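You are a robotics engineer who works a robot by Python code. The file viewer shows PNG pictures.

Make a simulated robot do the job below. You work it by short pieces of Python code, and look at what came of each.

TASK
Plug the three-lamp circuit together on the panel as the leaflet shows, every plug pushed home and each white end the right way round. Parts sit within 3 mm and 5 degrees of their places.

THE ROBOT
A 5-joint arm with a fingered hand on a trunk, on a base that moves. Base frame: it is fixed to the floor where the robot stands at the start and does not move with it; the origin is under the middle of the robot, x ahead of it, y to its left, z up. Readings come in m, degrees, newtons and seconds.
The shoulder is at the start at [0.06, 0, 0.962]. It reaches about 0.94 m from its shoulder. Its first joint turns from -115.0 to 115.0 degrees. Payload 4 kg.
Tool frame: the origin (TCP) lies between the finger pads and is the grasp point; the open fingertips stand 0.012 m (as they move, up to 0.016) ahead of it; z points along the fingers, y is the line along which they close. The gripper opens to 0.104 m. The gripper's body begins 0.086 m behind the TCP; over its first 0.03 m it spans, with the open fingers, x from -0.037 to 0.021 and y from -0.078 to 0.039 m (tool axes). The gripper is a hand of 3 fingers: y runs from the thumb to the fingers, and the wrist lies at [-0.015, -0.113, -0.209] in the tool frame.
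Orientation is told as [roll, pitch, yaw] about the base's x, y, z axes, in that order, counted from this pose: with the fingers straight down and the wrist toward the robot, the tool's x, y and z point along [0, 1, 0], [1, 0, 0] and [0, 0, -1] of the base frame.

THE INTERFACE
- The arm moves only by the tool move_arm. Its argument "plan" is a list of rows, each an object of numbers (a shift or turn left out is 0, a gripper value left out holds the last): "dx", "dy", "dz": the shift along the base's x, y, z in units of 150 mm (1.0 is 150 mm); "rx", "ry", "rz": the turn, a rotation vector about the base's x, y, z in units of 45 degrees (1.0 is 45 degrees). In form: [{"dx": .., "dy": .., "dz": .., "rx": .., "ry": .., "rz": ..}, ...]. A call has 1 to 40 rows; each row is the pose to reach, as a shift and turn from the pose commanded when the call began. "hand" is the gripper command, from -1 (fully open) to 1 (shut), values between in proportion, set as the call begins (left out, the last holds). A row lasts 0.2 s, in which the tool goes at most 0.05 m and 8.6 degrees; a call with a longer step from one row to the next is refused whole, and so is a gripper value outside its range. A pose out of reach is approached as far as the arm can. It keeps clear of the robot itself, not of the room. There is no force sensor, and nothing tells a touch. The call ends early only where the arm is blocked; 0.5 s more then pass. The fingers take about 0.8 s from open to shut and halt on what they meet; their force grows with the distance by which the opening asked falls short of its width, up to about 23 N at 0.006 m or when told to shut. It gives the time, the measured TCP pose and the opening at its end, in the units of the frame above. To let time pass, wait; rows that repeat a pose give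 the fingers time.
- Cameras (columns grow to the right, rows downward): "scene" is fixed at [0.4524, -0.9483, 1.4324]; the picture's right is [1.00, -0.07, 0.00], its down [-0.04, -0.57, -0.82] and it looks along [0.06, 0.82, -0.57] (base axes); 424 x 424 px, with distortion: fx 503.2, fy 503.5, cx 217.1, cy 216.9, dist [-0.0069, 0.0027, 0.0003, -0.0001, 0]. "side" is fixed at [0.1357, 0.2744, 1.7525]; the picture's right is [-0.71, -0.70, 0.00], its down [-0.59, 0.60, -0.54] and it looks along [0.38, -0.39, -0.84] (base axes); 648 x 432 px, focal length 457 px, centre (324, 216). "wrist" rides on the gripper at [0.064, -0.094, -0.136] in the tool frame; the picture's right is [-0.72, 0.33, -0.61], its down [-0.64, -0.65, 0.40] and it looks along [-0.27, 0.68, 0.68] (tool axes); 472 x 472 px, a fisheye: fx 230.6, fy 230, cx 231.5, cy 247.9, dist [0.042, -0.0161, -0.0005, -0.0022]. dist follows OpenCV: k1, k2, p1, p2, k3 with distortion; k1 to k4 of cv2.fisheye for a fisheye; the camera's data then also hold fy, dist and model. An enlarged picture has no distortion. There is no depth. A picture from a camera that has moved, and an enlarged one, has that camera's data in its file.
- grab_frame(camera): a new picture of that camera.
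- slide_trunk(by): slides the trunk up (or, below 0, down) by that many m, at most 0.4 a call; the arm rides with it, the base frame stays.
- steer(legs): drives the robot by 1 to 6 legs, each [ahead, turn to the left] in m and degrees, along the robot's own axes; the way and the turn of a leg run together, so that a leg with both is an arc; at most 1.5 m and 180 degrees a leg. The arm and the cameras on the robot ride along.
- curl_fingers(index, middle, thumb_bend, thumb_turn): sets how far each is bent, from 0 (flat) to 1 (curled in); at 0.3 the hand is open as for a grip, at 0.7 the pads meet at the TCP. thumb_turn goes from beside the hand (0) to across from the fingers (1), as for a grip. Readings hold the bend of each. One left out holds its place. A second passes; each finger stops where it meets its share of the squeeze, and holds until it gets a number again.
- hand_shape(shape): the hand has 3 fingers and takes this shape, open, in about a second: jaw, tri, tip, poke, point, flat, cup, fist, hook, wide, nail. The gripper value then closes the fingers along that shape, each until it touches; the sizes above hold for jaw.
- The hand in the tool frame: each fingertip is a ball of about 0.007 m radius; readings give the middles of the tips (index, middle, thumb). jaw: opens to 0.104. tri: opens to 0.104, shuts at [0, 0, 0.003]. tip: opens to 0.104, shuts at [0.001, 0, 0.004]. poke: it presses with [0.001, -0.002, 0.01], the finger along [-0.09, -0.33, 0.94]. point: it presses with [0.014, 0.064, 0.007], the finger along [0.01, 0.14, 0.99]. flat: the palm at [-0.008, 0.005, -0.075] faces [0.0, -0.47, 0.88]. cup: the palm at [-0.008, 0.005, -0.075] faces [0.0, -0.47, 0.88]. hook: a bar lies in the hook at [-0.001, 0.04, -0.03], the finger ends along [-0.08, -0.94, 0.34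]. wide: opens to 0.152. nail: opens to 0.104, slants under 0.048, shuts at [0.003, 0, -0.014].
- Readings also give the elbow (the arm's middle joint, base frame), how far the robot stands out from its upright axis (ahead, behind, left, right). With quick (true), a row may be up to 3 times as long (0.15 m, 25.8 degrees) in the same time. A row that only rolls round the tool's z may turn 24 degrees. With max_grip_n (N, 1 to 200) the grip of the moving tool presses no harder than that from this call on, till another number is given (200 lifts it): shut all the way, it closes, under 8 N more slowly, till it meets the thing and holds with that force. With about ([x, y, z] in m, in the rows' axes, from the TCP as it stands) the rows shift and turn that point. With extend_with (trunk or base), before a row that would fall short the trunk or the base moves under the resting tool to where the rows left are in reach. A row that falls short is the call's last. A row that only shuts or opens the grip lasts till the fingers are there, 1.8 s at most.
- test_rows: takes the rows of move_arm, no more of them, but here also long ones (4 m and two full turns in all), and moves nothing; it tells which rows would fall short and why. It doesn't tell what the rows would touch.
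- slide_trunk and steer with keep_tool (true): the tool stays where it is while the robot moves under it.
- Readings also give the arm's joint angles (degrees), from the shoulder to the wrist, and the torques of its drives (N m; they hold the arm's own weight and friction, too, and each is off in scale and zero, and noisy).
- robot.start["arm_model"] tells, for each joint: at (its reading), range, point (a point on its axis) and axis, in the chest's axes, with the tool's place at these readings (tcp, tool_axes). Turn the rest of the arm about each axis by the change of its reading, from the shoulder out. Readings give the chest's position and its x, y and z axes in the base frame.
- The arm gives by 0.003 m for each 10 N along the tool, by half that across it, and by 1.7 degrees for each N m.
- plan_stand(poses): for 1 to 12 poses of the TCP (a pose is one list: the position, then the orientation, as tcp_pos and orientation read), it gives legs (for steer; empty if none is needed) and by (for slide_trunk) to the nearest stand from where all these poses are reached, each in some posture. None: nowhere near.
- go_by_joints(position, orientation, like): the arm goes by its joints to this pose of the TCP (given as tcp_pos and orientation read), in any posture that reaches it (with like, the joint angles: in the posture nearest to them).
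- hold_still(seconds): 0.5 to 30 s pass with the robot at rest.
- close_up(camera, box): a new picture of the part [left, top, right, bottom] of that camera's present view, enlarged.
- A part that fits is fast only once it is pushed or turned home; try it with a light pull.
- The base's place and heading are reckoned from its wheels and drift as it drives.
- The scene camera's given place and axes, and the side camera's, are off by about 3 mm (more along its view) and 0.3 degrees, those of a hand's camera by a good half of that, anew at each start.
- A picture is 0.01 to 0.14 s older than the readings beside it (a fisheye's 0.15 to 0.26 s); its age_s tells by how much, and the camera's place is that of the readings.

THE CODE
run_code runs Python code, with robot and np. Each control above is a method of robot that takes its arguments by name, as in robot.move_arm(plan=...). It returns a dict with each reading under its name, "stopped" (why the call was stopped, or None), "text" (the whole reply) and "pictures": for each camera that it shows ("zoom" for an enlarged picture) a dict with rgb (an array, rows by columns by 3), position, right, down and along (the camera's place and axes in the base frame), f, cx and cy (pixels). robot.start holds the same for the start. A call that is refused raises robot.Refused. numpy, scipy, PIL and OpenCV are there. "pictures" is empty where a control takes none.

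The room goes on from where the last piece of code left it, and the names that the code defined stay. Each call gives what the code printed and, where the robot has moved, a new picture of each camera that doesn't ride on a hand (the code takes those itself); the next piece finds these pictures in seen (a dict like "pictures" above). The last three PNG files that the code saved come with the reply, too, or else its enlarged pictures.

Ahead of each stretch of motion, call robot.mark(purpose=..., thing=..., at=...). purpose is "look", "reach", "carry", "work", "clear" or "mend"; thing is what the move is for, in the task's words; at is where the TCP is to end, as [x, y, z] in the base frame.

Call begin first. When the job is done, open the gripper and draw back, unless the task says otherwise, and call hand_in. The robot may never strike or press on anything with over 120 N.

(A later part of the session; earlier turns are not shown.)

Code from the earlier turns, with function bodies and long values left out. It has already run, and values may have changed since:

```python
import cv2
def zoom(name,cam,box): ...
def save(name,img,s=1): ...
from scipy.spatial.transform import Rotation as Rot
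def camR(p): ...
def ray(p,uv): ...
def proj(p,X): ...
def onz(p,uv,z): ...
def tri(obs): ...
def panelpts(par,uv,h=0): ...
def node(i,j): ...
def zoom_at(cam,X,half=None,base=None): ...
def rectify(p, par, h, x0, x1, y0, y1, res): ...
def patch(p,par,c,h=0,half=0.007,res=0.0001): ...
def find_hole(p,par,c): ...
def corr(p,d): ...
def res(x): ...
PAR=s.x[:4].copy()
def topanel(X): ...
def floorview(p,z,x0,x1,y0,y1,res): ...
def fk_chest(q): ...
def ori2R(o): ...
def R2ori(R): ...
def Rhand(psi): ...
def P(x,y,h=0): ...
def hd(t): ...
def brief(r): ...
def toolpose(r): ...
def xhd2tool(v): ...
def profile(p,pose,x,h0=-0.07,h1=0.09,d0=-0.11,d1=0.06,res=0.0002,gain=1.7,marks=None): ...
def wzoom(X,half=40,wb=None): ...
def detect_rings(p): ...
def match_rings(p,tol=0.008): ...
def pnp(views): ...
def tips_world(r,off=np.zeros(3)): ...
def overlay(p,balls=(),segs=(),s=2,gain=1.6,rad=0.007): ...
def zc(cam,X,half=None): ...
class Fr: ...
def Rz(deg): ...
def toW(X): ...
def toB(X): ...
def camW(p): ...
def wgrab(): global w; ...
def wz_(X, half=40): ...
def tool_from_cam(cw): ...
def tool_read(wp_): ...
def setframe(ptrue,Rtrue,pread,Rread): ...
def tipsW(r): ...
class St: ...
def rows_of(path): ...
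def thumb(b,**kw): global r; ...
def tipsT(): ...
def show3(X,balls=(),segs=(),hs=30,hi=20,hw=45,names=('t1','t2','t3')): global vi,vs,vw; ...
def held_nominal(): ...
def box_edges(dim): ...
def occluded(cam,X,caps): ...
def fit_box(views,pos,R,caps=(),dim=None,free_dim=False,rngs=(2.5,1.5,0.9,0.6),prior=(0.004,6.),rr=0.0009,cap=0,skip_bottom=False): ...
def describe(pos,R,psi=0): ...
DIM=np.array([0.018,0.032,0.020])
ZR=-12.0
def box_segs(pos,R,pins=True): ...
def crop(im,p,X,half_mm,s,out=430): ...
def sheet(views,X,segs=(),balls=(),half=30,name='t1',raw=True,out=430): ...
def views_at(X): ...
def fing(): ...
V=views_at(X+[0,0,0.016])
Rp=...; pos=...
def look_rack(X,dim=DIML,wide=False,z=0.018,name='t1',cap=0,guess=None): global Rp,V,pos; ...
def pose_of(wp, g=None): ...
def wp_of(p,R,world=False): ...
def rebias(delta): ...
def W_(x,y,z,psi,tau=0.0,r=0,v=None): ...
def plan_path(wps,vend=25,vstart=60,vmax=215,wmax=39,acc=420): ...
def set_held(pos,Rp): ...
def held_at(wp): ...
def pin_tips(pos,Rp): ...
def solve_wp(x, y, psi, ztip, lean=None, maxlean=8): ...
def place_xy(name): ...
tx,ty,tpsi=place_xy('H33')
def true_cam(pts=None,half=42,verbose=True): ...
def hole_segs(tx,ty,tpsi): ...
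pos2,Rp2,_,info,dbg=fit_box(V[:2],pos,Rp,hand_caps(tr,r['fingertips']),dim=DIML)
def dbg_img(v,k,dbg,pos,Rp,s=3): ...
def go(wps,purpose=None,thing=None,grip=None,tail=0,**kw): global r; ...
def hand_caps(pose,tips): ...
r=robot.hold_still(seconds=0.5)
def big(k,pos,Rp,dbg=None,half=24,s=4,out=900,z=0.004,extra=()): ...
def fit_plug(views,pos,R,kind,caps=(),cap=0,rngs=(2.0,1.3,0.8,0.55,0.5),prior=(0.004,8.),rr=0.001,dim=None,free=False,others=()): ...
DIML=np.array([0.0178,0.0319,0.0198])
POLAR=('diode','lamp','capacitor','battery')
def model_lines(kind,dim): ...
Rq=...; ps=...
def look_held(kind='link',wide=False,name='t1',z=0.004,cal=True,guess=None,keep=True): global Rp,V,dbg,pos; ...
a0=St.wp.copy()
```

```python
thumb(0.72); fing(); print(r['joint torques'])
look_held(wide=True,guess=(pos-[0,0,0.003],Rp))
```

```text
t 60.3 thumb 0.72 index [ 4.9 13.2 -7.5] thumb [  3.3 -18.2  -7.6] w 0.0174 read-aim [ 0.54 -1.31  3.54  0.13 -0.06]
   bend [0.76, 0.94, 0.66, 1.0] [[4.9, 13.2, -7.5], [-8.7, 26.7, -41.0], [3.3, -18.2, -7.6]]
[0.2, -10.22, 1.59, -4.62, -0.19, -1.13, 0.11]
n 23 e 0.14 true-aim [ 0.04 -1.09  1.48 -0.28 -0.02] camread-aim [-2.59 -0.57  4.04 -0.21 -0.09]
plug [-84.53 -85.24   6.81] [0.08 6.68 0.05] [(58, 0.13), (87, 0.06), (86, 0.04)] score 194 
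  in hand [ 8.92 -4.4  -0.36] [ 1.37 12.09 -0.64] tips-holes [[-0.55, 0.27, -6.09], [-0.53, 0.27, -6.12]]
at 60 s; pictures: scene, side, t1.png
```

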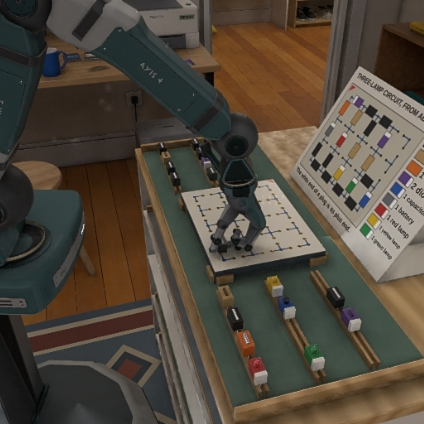

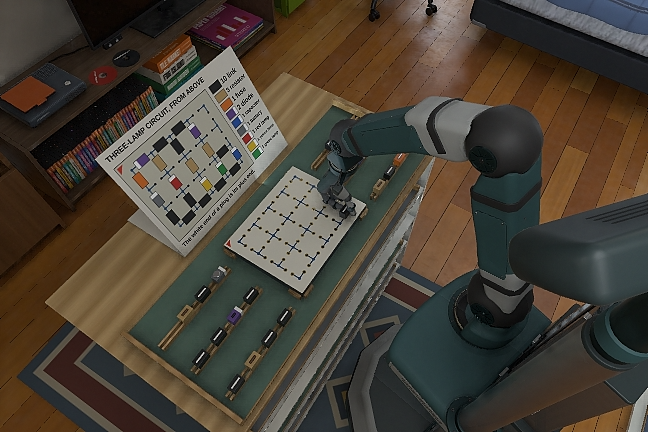

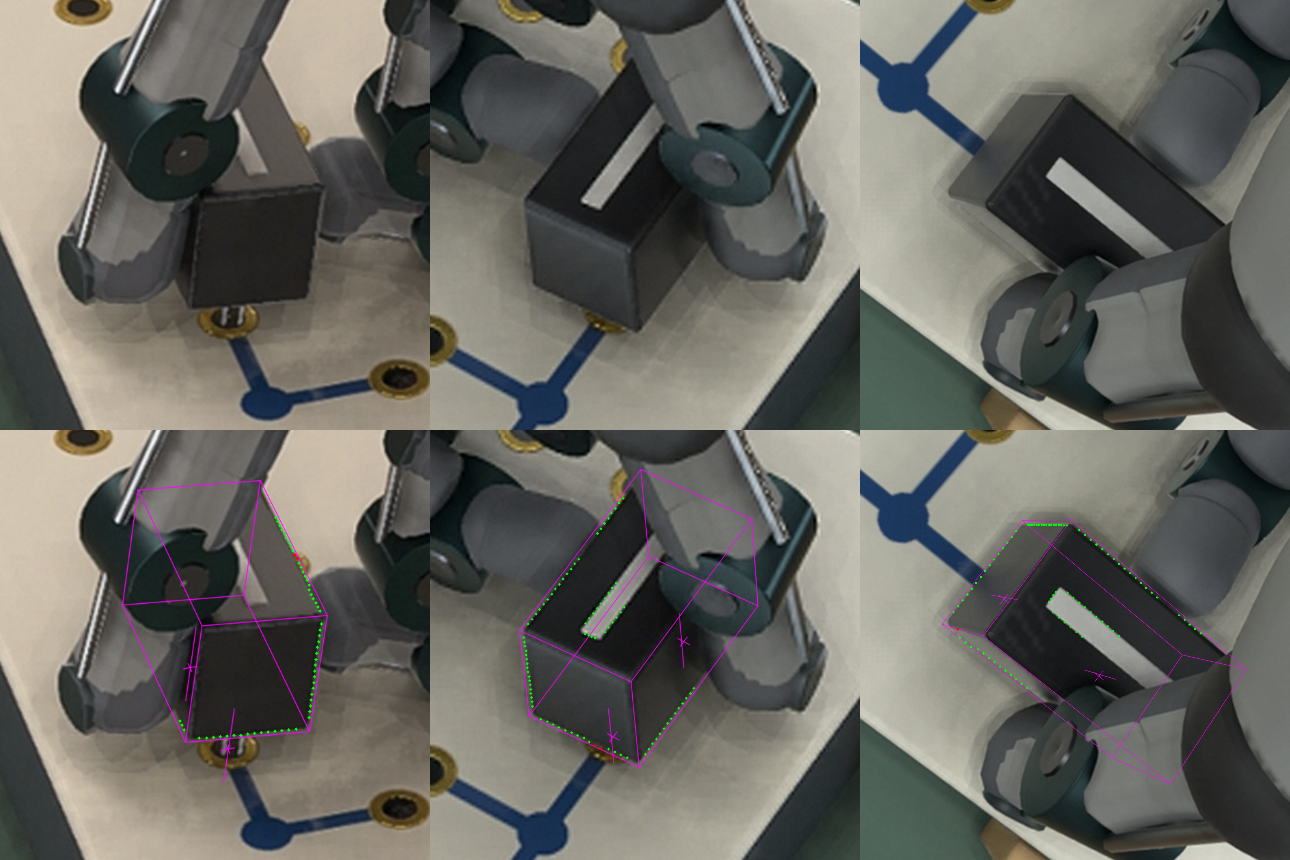

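```python
robot.mark(purpose='clear',thing='link plug',at=[float(v) for v in r['tcp_pos']])
thumb(0.3); fing()
KN=np.array([-12.5,45.0,3.3])   # underside of the middle finger's knuckle (x,h,d), mm
def knuckle_wp(x,y,z,psi):      # waypoint with the knuckle's underside at x,y,z
    dh,dx_,dd=KN[1]+7.7,KN[0]-5,KN[2]+2.5; a_=np.radians(psi)
    return np.array([x-dh*np.cos(a_)+dx_*np.sin(a_),y-dh*np.sin(a_)-dx_*np.cos(a_),z+dd,psi,0])
kw=knuckle_wp(tx,ty,35,0); a0=St.wp.copy(); print(kw)
go([W_(a0[0]+3,a0[1],46,0,0,r=10),W_(kw[0],kw[1],46,0,0,r=5),W_(*kw)],purpose='reach',thing='top of the link plug',tail=1,vstart=25); fing()
look_held(wide=True,guess=(P(tx/1000,ty/1000,0.007),Rz(PAR[3])),keep=False)
KW=St.true[0]+St.true[1]@xhd2tool((KN-[0,0,8.3])/1000)[0]
save('t2',overlay(zc('scene',KW-[0,0,0.012],40),[KW+St.true[1]@[s_*0.0085,0,0] for s_ in(-1,1)],box_segs(pos,Rp),rad=0.0083))
save('t3',overlay(zc('side',KW-[0,0,0.012],26),[KW+St.true[1]@[s_*0.0085,0,0] for s_ in(-1,1)],box_segs(pos,Rp),rad=0.0083))
```

```text
t 61.3 thumb 0.3 index [ 4.9 13.2 -7.5] thumb [  7.1 -50.1 -36. ] w 0.0544 read-aim [-0.27 -0.82 -0.25  0.07 -0.04]
   bend [0.76, 0.94, 0.27, 0.93] [[4.9, 13.2, -7.5], [-8.7, 26.7, -41.0], [7.1, -50.1, -36.0]]
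[-138.2  -68.    40.8    0.     0. ]
t 62.9 7 rows; aim [-138.2  -68.    40.8    0.     0. ] read-aim [-2.52 -0.06  0.84  0.16 -0.1 ] tau [1.51, -11.01, 1.55, -6.17, -0.21, -0.16, -0.1] chestz 0.9665
   bend [0.76, 0.94, 0.34, 0.99] [[4.9, 13.2, -7.5], [-8.7, 26.7, -41.0], [5.0, -48.8, -35.0]]
n 43 e 0.15 true-aim [-0.16  0.14  1.43 -0.14 -0.1 ] camread-aim [-1.85 -0.52  2.51  0.09 -0.12]
plug [-84.85 -84.95   6.98] [0.14 3.49 0.32] [(137, 0.04), (29, 0.03), (2, 0.11)] score 132 
  in hand [-11.97  45.79  32.84] [0.13 3.59 0.46] tips-holes [[-0.2, 0.57, -5.97], [-0.09, 0.58, -6.02]]
at 63 s; pictures: scene, side, t1.png, t2.png, t3.png
```

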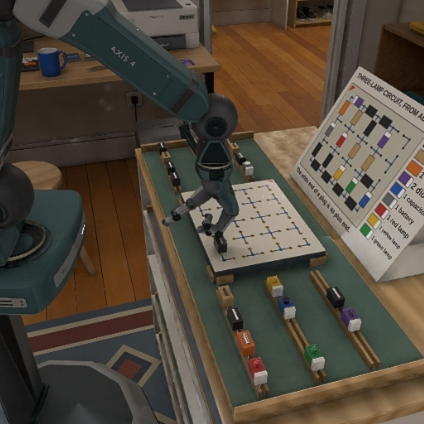

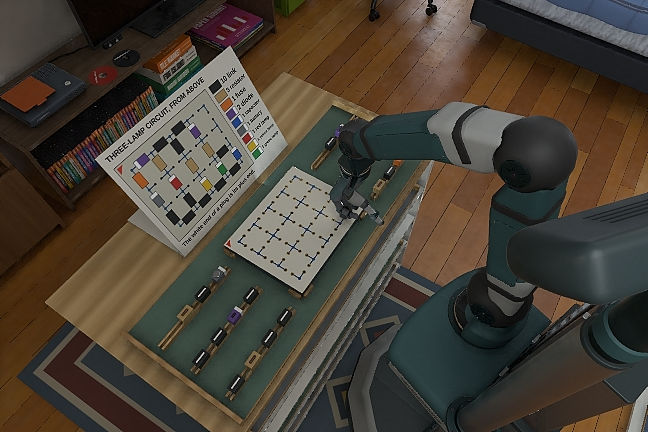

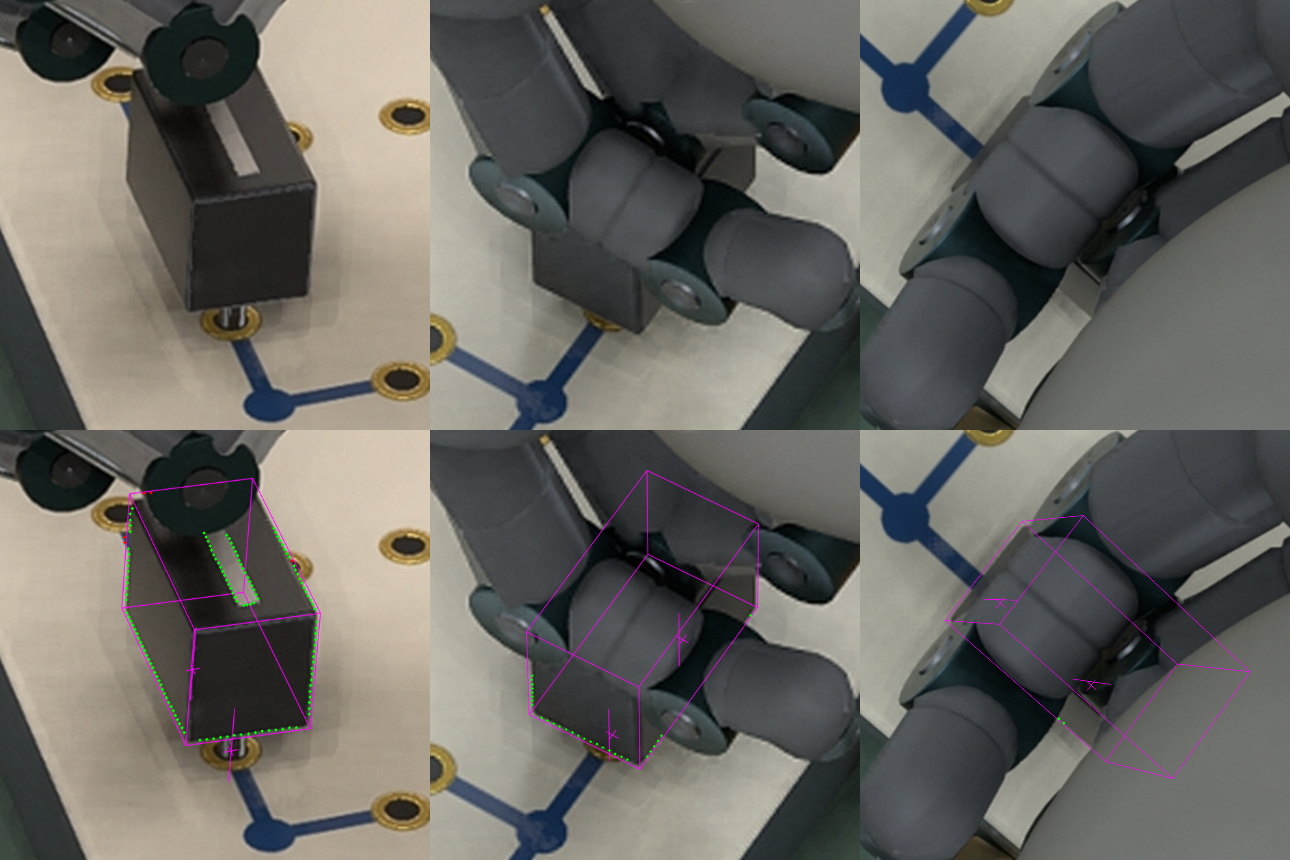

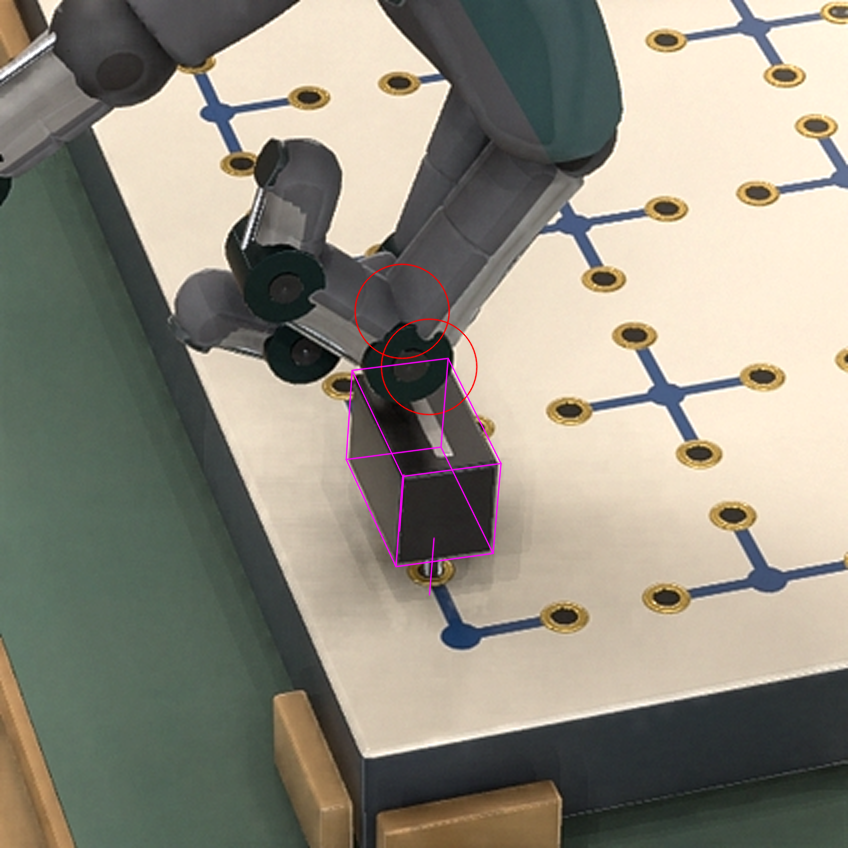

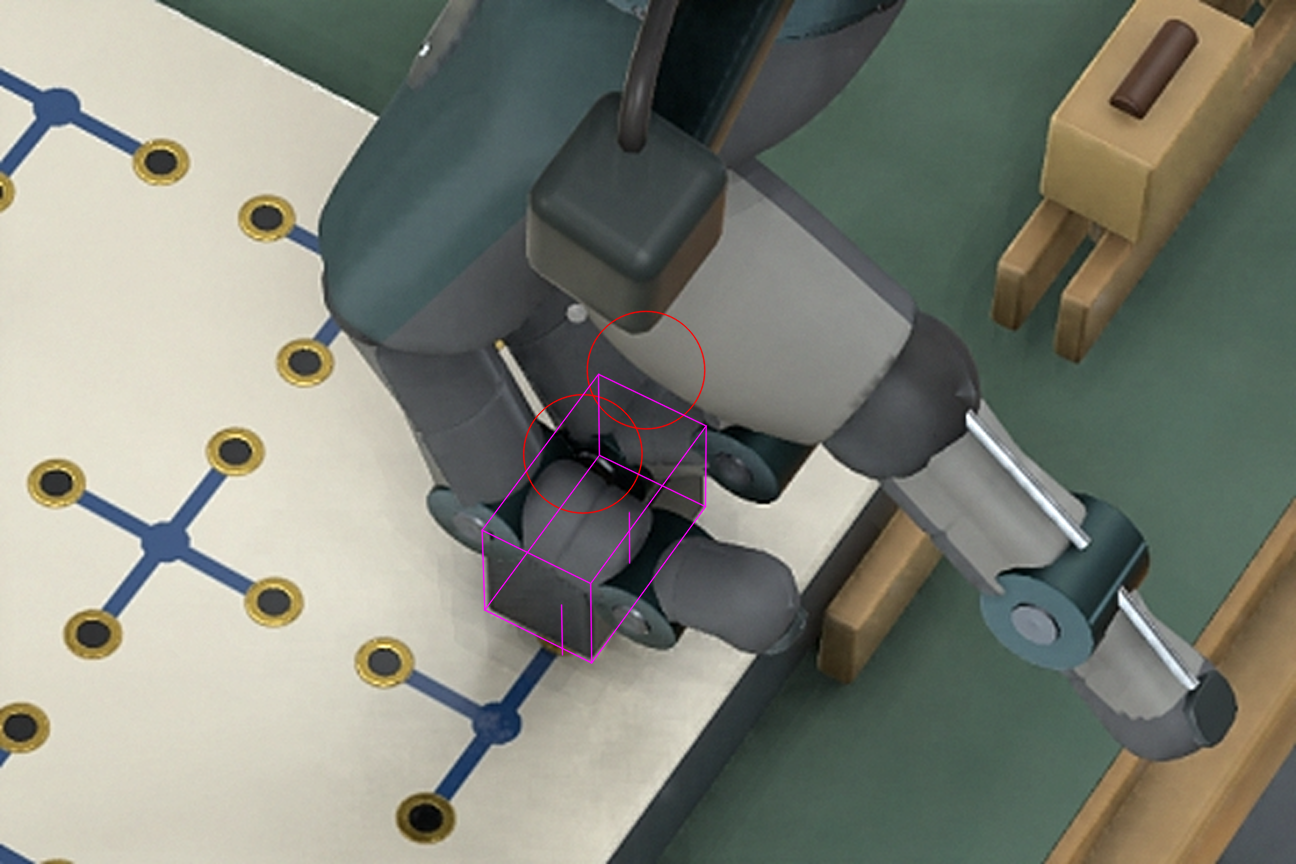

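```python
KN[1]=43.7
kw=knuckle_wp(tx+1.5,ty,29,0); kw2=knuckle_wp(tx+1.5,ty,14,0)
go([W_(*kw,r=2,v=40),W_(*kw2,v=25)],purpose='work',thing='link plug: push home',tail=2,vstart=25); fing()
look_held(wide=True,guess=(P(tx/1000,ty/1000,0.002),Rz(PAR[3])),keep=False)
```

```text
t 64.2 6 rows; aim [-135.4  -68.    19.8    0.     0. ] read-aim [ 0.41 -0.7   5.25  0.3  -1.34] tau [1.84, -4.76, 1.71, -1.65, -0.2, -1.48, 0.0] chestz 0.9655
   bend [0.79, 0.95, 0.34, 0.99] [[5.4, 10.7, -14.6], [-9.5, 25.8, -43.3], [5.0, -48.8, -35.0]]
n 38 e 0.14 true-aim [ 1.43 -0.03  4.48 -0.02 -1.16] camread-aim [ 0.56 -0.33  7.01  0.15 -1.33]
plug [-83.32 -77.38  -5.44] [-3.3   0.29  0.39] [(89, 0.04), (13, 0.03), (8, 0.18)] score 84 
  in hand [-4.22 42.36 28.25] [-3.08  1.43  0.43] tips-holes [[2.06, 7.36, -18.97], [2.19, 7.39, -17.88]]
at 64 s; pictures: scene, side, t1.png
```

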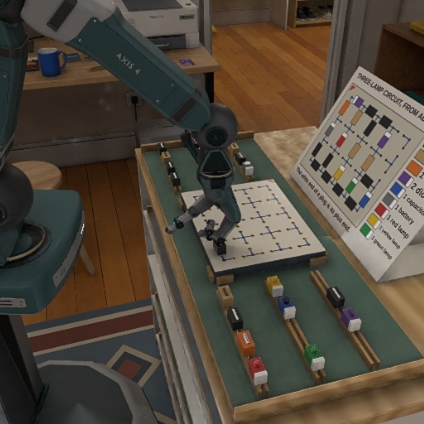

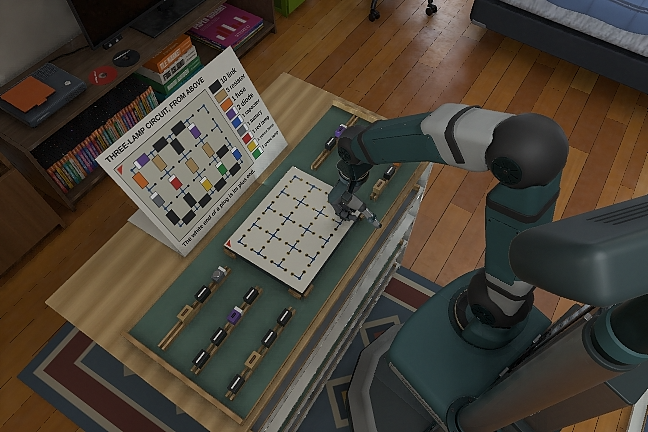

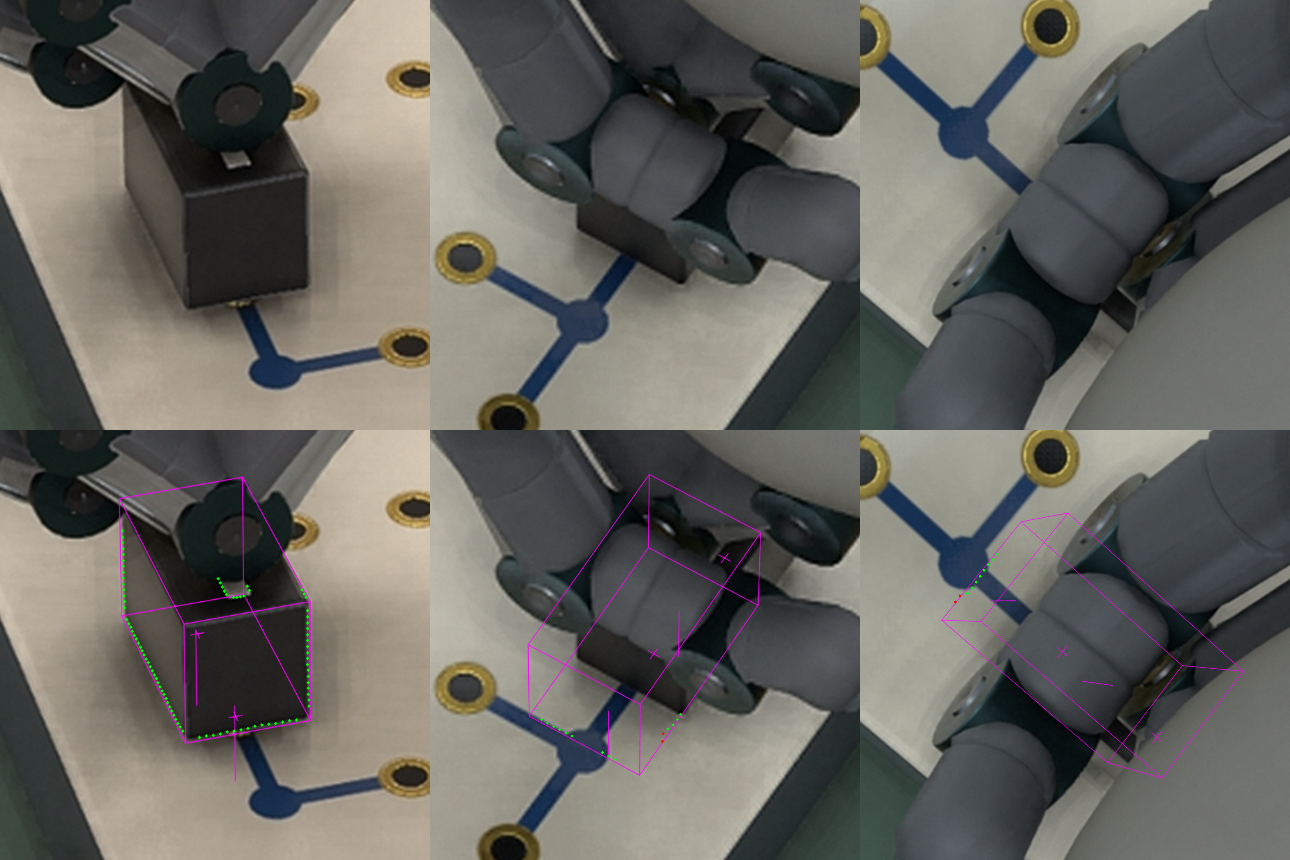

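```python
def seat_fit(views,tx,ty,tpsi,kind,caps=(),z0=1.0,flip=False):
    # plug with its pins in the sockets: height and two tilts, by the edge evidence of a search
    best=None
    for z in z0+np.array([-1.0,0.5,2.0,4.0,6.0]):
        p1=P(tx/1000,ty/1000,z/1000); R1=Rz(PAR[3]+tpsi)
        o=fit_plug(views,p1,R1,kind,caps,cap=St.cap if kind in POLAR else 0,dim=DIML if kind=='link' else DIM,prior=(np.array([0.00004,0.00004,0.003]),np.array([0.6,0.6,0.1])),rngs=(1.3,0.8,0.55,0.5))
        if best is None or o[4][4]>best[4][4]: best=o
    ps,Rq,_,info,db=best; c=topanel(ps+np.array([[a_,b_,0] for a_ in(-0.009,0.009) for b_ in(-0.016,0.016)])@Rq.T)[:,2]*1000
    return ps,Rq,info,db,c
ps,Rq,info,db,c=seat_fit(V,tx,ty,0,'link',hand_caps(St.true,r['fingertips']))
print(*[a_.round(2) for a_ in describe(ps,Rq)],info,c.round(2))
save('t1',np.hstack([big(0,ps,Rq,db,out=640,extra=hole_segs(tx,ty,tpsi)),big(0,P(tx/1000,ty/1000,0),Rz(PAR[3]),None,out=640)]))
```

```text
[-85.51 -84.99   0.99] [-3.46  0.09 -0.07] [(88, 0.05), (15, 0.03), (0, None)] [1.96 0.03 1.94 0.01]
at 64 s; pictures: t1.png
```

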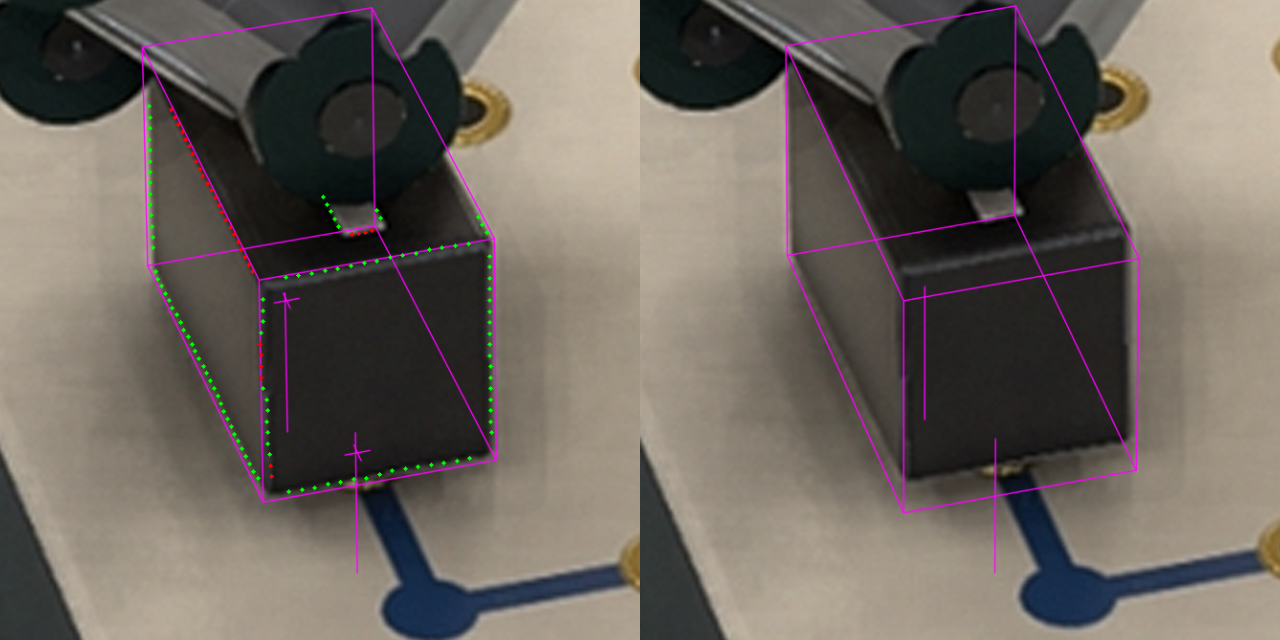

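```python
a0=St.wp.copy()
go([W_(*(a0+[0,0,10,0,0]),r=2),W_(*(a0+[-0.5,-8,10,0,0]),r=2),W_(*(a0+[-0.5,-8,-1,0,0]),v=25)],purpose='mend',thing='link plug: push its right end home',tail=2,vstart=25,vmax=50); fing()
true_cam(); V=views_at(P(tx/1000,ty/1000,0.008))
ps,Rq,info,db,c=seat_fit(V,tx,ty,0,'link',hand_caps(St.true,r['fingertips']))
print(*[a_.round(2) for a_ in describe(ps,Rq)],info,c.round(2))
save('t1',np.hstack([big(0,ps,Rq,db,out=640,extra=hole_segs(tx,ty,tpsi)),big(1,ps,Rq,db,out=640,half=34)]))
```

```text
t 65.8 7 rows; aim [-135.9  -76.    18.8    0.     0. ] read-aim [ 2.79  0.35  5.45  0.3  -1.34] tau [2.15, -3.69, 1.61, 0.27, -0.19, -0.49, -0.08] chestz 0.9655
   bend [0.79, 0.95, 0.34, 0.99] [[5.4, 10.7, -14.6], [-9.3, 26.7, -42.7], [5.0, -48.8, -35.0]]
n 35 e 0.18 true-aim [ 2.8   0.33  5.7   0.04 -1.21] camread-aim [ 1.54  0.77  7.5   0.28 -1.32]
[-85.87 -85.74   0.31] [-0.81 -1.97  0.07] [(78, 0.05), (32, 0.04), (15, 0.02)] [ 0.23 -0.23  0.84  0.39]
at 66 s; pictures: scene, side, t1.png
```

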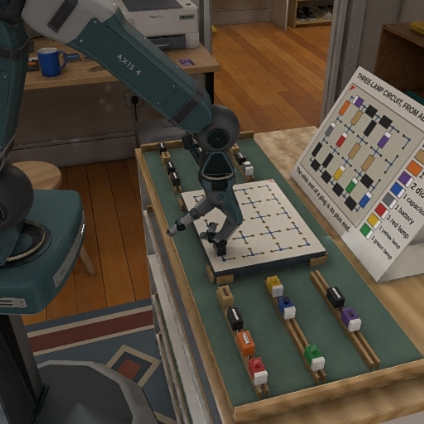

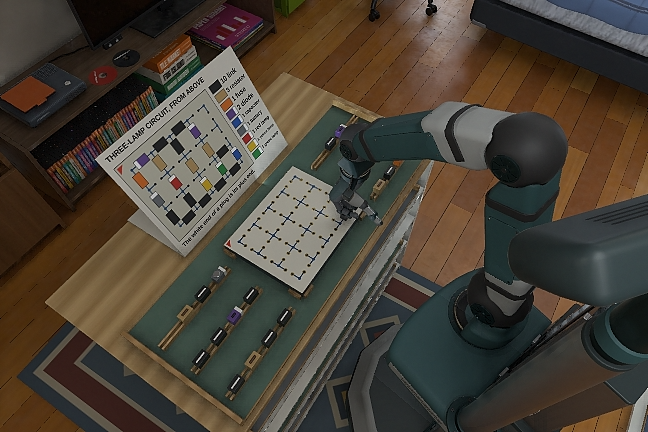

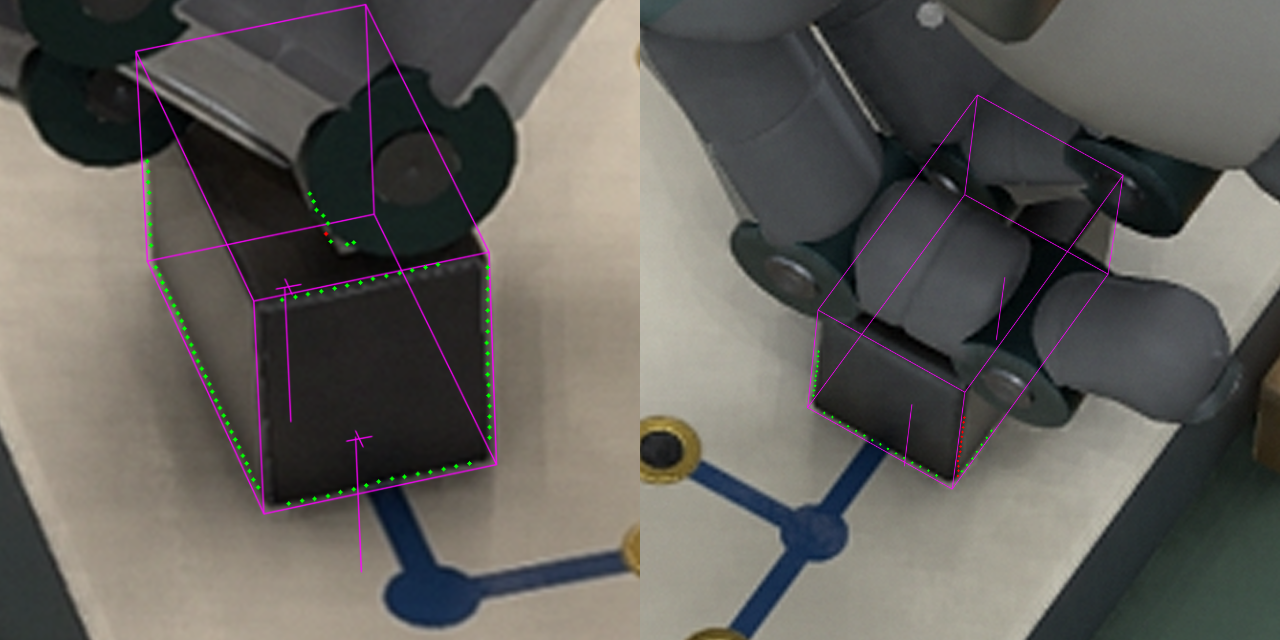

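```python
def grasp_wp(xy,psi=0,gap=-0.8,depth=5.5,lean=0.0):
    # waypoint that puts the index tip on the plug's side, depth mm under its top
    t=hd(r['fingertips'])[0]*1000; a_=np.radians(psi); hv=np.array([np.cos(a_),np.sin(a_)]); xv=np.array([-np.sin(a_),np.cos(a_)])
    want=np.r_[np.array(xy)+hv*(9+7.5+gap),ZR+20-depth]; tip=xhd2tool(np.array([5.0,t[1],t[2]])/1000)[0]
    wp=np.array([xy[0],xy[1],ZR,psi,lean])
    for _ in range(4):
        p,R=pose_of(wp); wp[:3]+=want-topanel(toW(p+R@tip))[0]*1000
    return wp
def look_pick(xy,kind,name='t1',cal=True,guess=None,wide=False):
    global V,pos,Rp,dbg
    X=P(xy[0]/1000,xy[1]/1000,ZR/1000)
    if cal: true_cam()
    V=views_at(X+[0,0,0.012]); g=(X,Rz(PAR[3])) if guess is None else guess
    pos,Rp,_,info,dbg=fit_plug(V,g[0],g[1],kind,hand_caps(St.true,r['fingertips']),cap=St.cap if kind in POLAR else 0,dim=DIML if kind=='link' else DIM,prior=(0.006,12),rngs=(3,2,1.3,0.8,0.55,0.5))
    inh=np.degrees(Rot.from_matrix(Rz(-PAR[3])@Rhand(0)@St.true[1].T@Rp).as_rotvec())
    print('plug',*[a_.round(2) for a_ in describe(pos,Rp)],info,'in hand',(hd(St.true[1].T@(pos-St.true[0]))[0]*1000).round(2),inh.round(2))
    sheet(V,X+[0,0,0.018],box_segs(pos,Rp,False),tipsT()[[0,2]],half=34,name=name)
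ZT=52
xy=(70,-259); gw=grasp_wp(xy)+[0,0.8,0.8,0,0]; a0=St.wp.copy(); print(gw)
go([W_(a0[0]+1.5,a0[1],ZT,0,r=14),W_(gw[0]+4,gw[1],ZT,0,r=22),W_(*(gw+[4,0,0,0,0]),r=3,v=110),W_(*gw,v=15)],purpose='reach',thing='link plug',grip=6,tail=2,vstart=40,vend=10); fing()
look_pick(xy,'link')
Vs=[zc('scene',P(-0.0855,-0.0855,0.01),32),zc('side',P(-0.0855,-0.0855,0.01),22)]
ps,Rq,info,db,c=seat_fit(Vs,-85.5,-85.5,0,'link'); print('H33',*[a_.round(2) for a_ in describe(ps,Rq)],info,c.round(2))
sheet(Vs,ps+[0,0,0.008],box_segs(ps,Rq,False),name='t2',raw=False,out=500)
```

```text
[  67.2669 -258.2      -8.7757    0.        0.    ]
t 69.1 16 rows; aim [  67.3 -258.2   -8.8    0.     0. ] read-aim [ 1.56 -1.64 -0.19  0.32 -0.13] tau [1.33, -23.45, 1.38, -6.97, -0.18, -0.17, -0.08] chestz 0.9664
   bend [0.77, 0.94, 0.33, 0.96] [[5.1, 12.1, -9.1], [-9.4, 25.8, -41.4], [4.9, -49.3, -34.6]]
n 4 e 0.1 true-aim [-0.24 -2.22 -1.43 -0.09  0.1 ] camread-aim [-0.53 -0.28  1.71  0.09  0.07]
plug [  69.81 -259.14  -11.95] [-0.5   0.68 -0.11] [(168, 0.09), (165, 0.03), (120, 0.05)] in hand [ 6.29 -4.92 -0.75] [-0.58  0.6  -0.02]
H33 [-85.69 -85.68   0.24] [-0.16 -0.4   0.02] [(176, 0.05), (176, 0.06)] [0.22 0.13 0.35 0.26]
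at 69 s; pictures: scene, side, t1.png, t2.png
```

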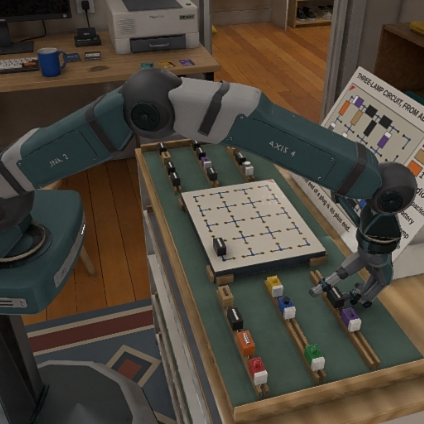

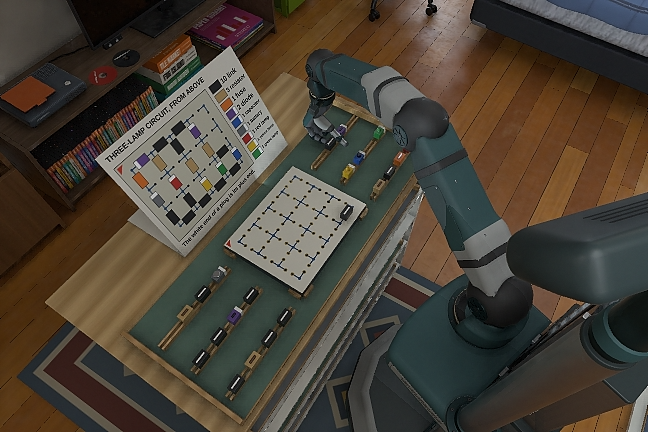

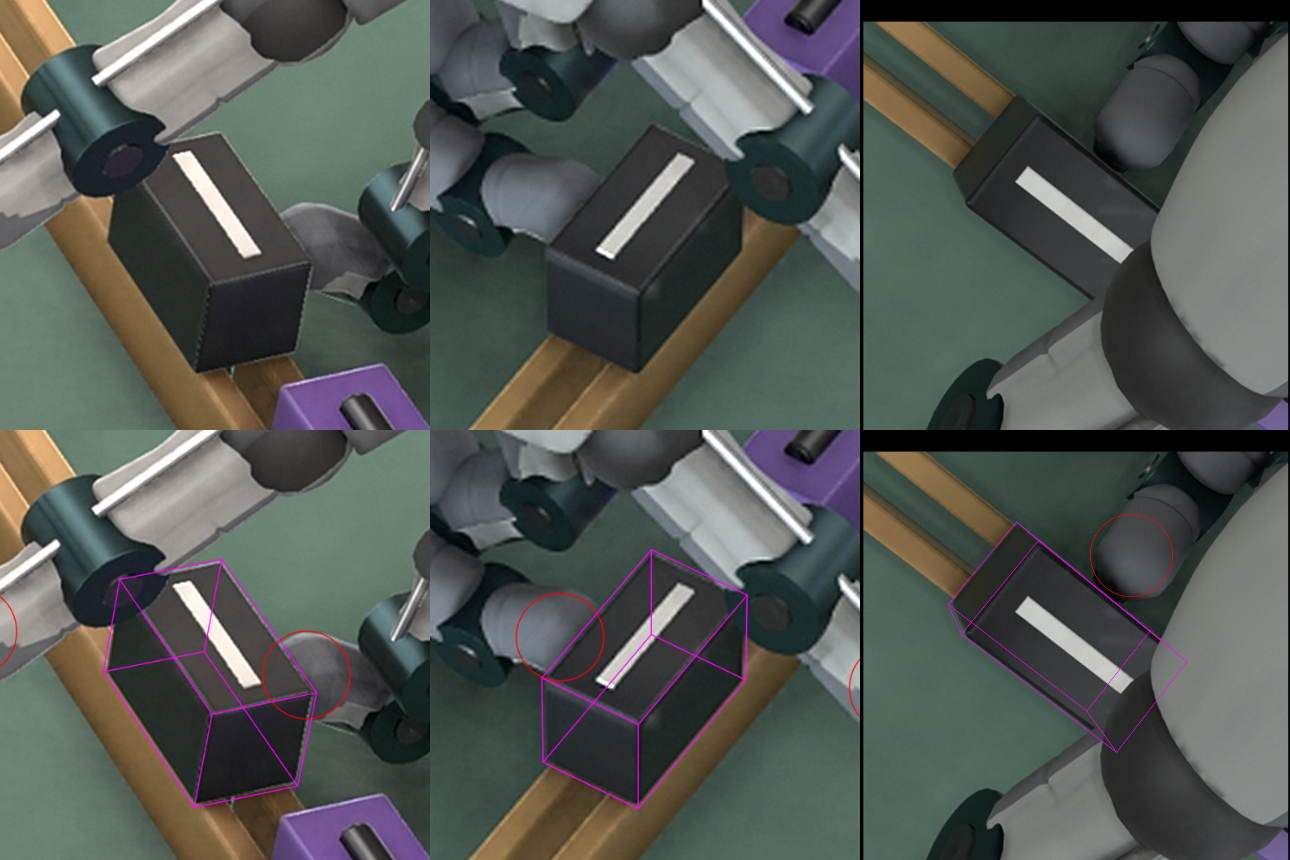

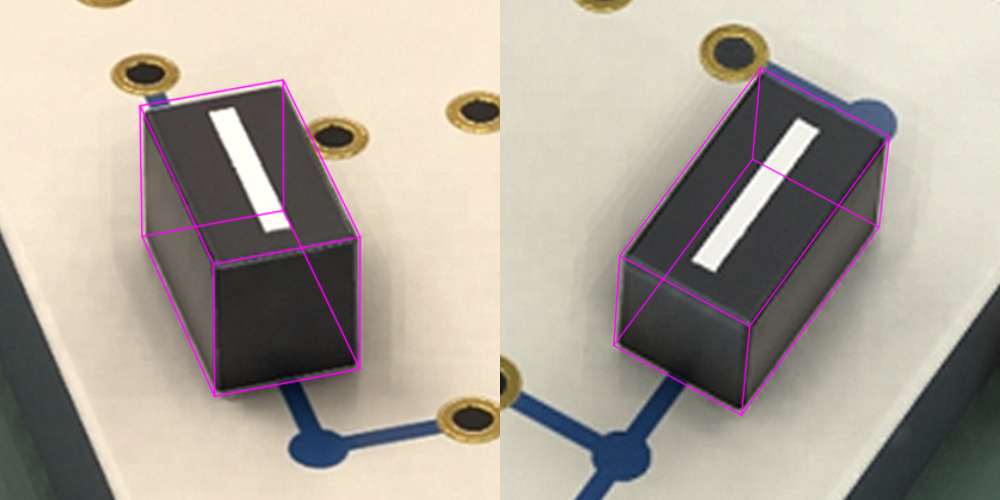

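```python
go([W_(*(St.wp+[-1.0,1.5,5.5,0,0]),v=25)],vstart=20,vend=15)
thumb(0.72); fing()
look_pick(xy,'link')
```

```text
t 70.0 2 rows; aim [  66.3 -256.7   -3.3    0.     0. ] read-aim [-0.29 -1.61  0.31  0.32 -0.13] tau [1.31, -23.68, 1.64, -6.72, -0.18, -0.15, -0.03] chestz 0.9664
t 71.2 thumb 0.72 index [ 5.1 12.1 -9.1] thumb [ -0.6 -31.2 -16.3] w 0.0295 read-aim [-0.26 -1.51  0.41  0.32 -0.13]
   bend [0.77, 0.94, 0.33, 1.0] [[5.1, 12.1, -9.1], [-9.4, 25.8, -41.4], [-0.6, -31.2, -16.3]]
n 4 e 0.03 true-aim [ 0.08 -2.06 -1.32 -0.08  0.14] camread-aim [ 0.03 -0.74  1.49  0.05 -0.02]
plug [  69.19 -259.1   -12.01] [-0.36  0.74 -0.01] [(86, 0.1), (129, 0.03), (134, 0.03)] in hand [ 4.65 -4.84  4.91] [-0.47  0.63  0.07]
at 71 s; pictures: scene, side, t1.png
```

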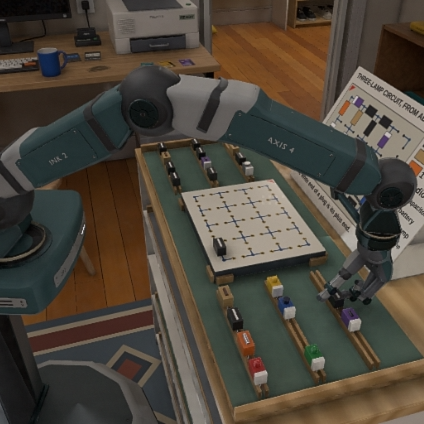

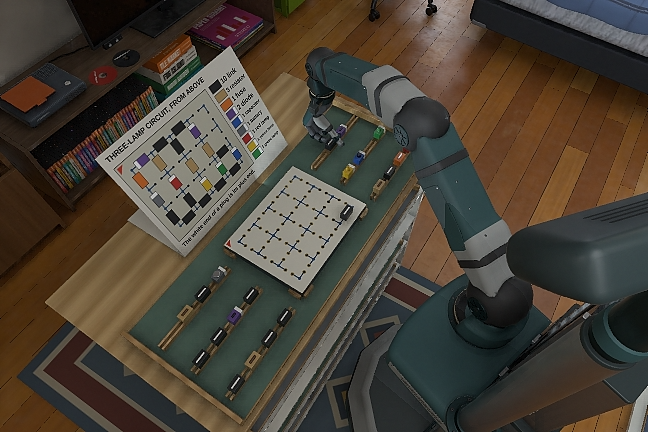

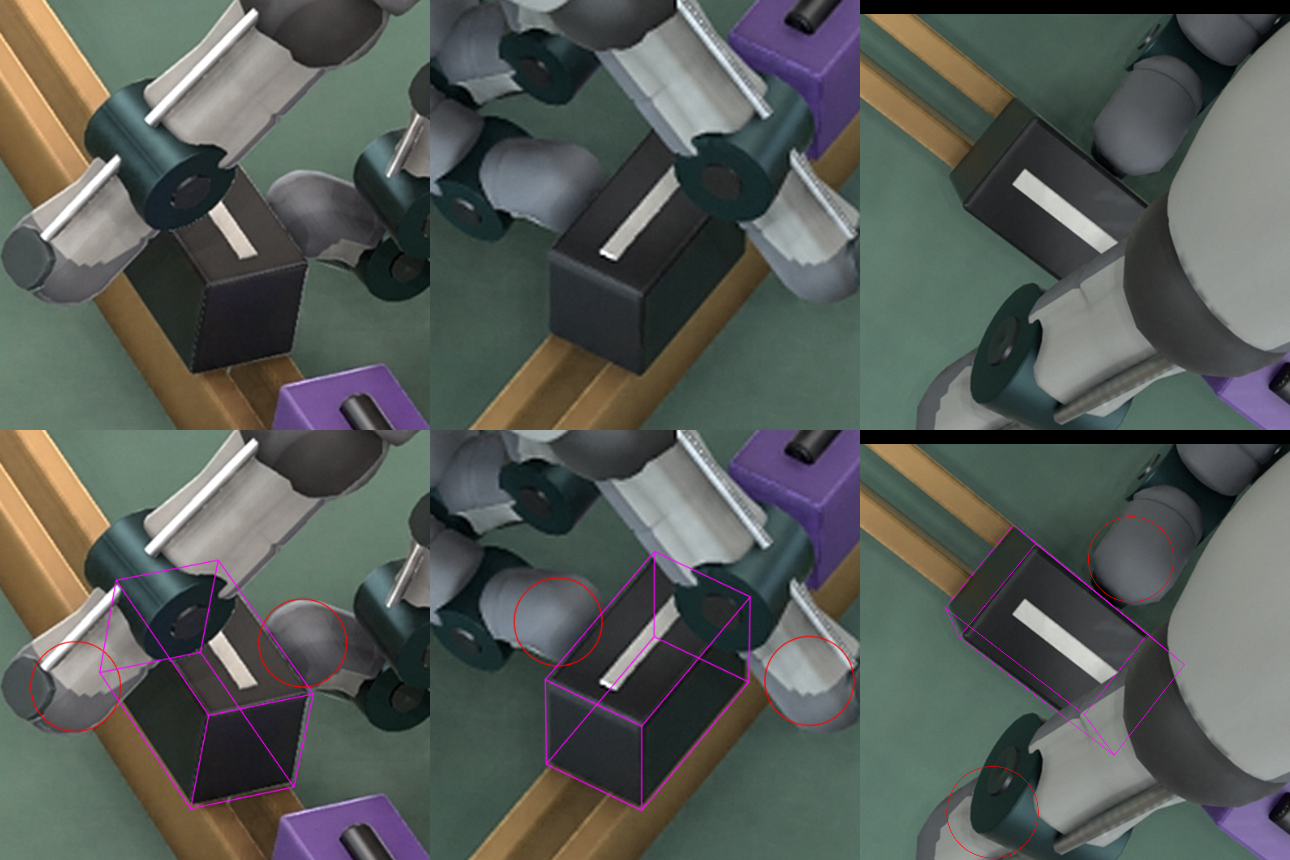

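```python
r=robot.hold_still(seconds=1.0); print(r['clock'],r['joint torques']); fing()
look_pick(xy,'link')
```

```text
72.2 [1.41, -21.64, 1.62, -6.33, -0.17, -0.38, -0.1]
   bend [0.76, 0.94, 0.69, 1.0] [[5.6, 13.3, -9.6], [-9.4, 25.8, -41.4], [2.8, -22.7, -8.6]]
n 4 e 0.06 true-aim [-0.07 -1.97 -0.71 -0.11  0.11] camread-aim [ 0.21 -2.05  2.68  0.14 -0.03]
plug [  69.44 -258.98  -11.3 ] [-0.57  3.58 -0.19] [(63, 0.09), (83, 0.03), (99, 0.02)] in hand [ 4.68 -4.45  4.81] [-0.72  3.52 -0.09]
at 72 s; pictures: scene, side, t1.png
```

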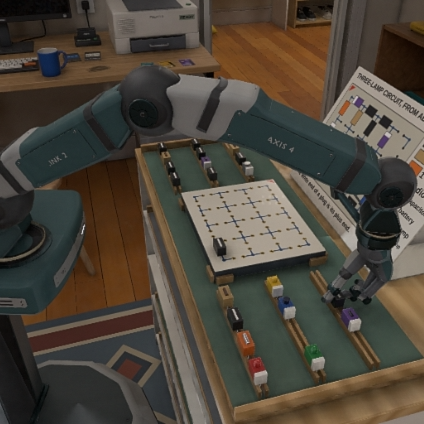

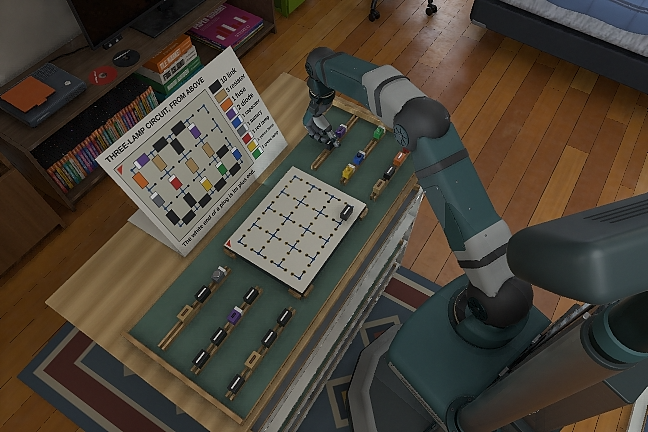

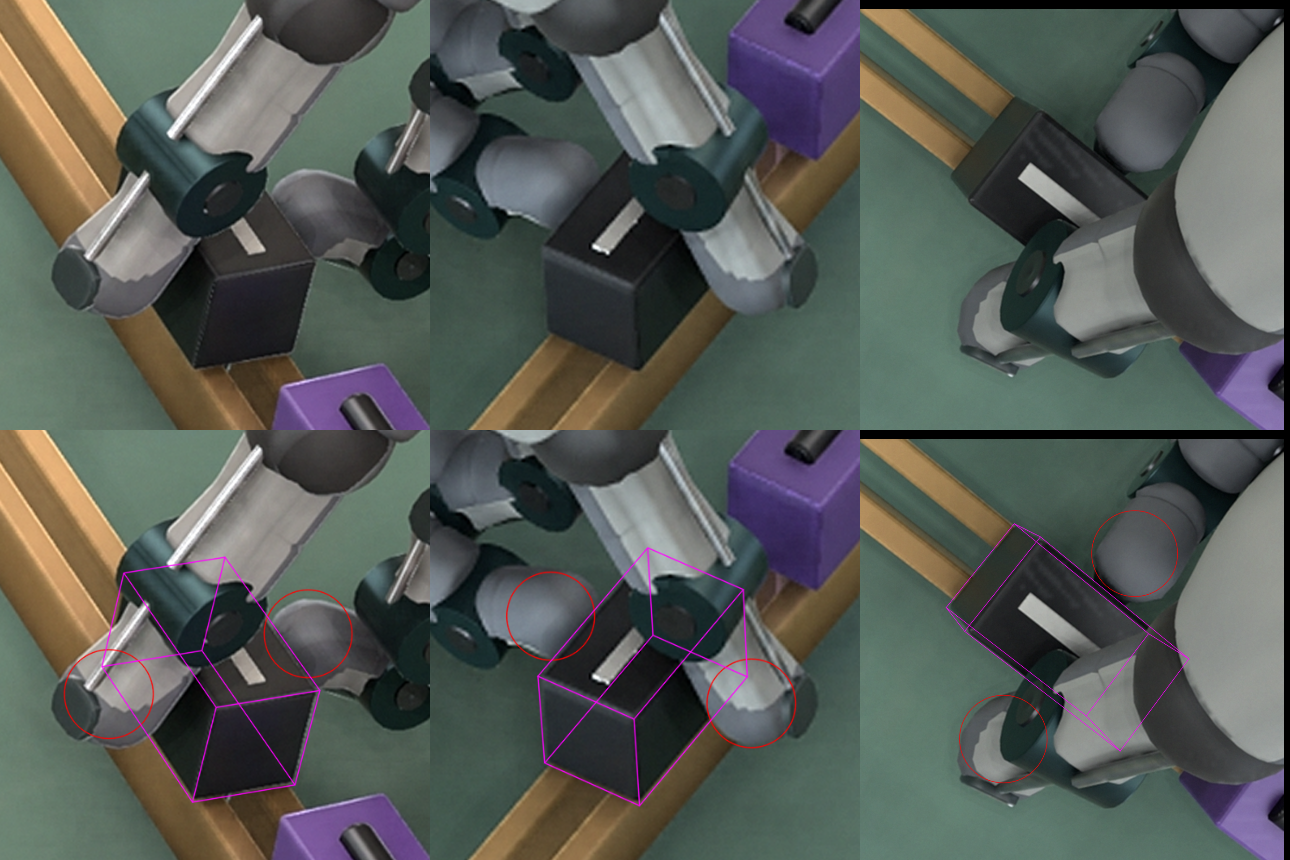

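```python
go([W_(*(St.wp+[0,0,11,0,0]),v=35)],purpose='carry',thing='link plug',vstart=15,vend=25,tail=2); fing()
look_pick(xy,'link',guess=(pos+[0,0,0.008],Rp))
```

```text
t 73.1 4 rows; aim [  66.3 -256.7    7.7    0.     0. ] read-aim [ 0.73 -2.13  0.31  0.32 -0.13] tau [1.37, -22.87, 1.66, -7.05, -0.21, -0.17, -0.06] chestz 0.9664
   bend [0.76, 0.94, 0.32, 0.99] [[5.4, 13.8, -8.5], [-9.4, 25.8, -41.4], [3.2, -22.9, -8.8]]
n 4 e 0.06 true-aim [ 0.91 -2.46 -1.33 -0.05  0.11] camread-aim [-0.11 -1.46  2.16  0.1  -0.01]
plug [  70.43 -257.92   -3.47] [0.12 5.38 1.24] [(63, 0.1), (94, 0.04), (109, 0.09)] in hand [ 6.23 -4.43  7.35] [0.08 5.27 1.29]
at 73 s; pictures: scene, side, t1.png
```

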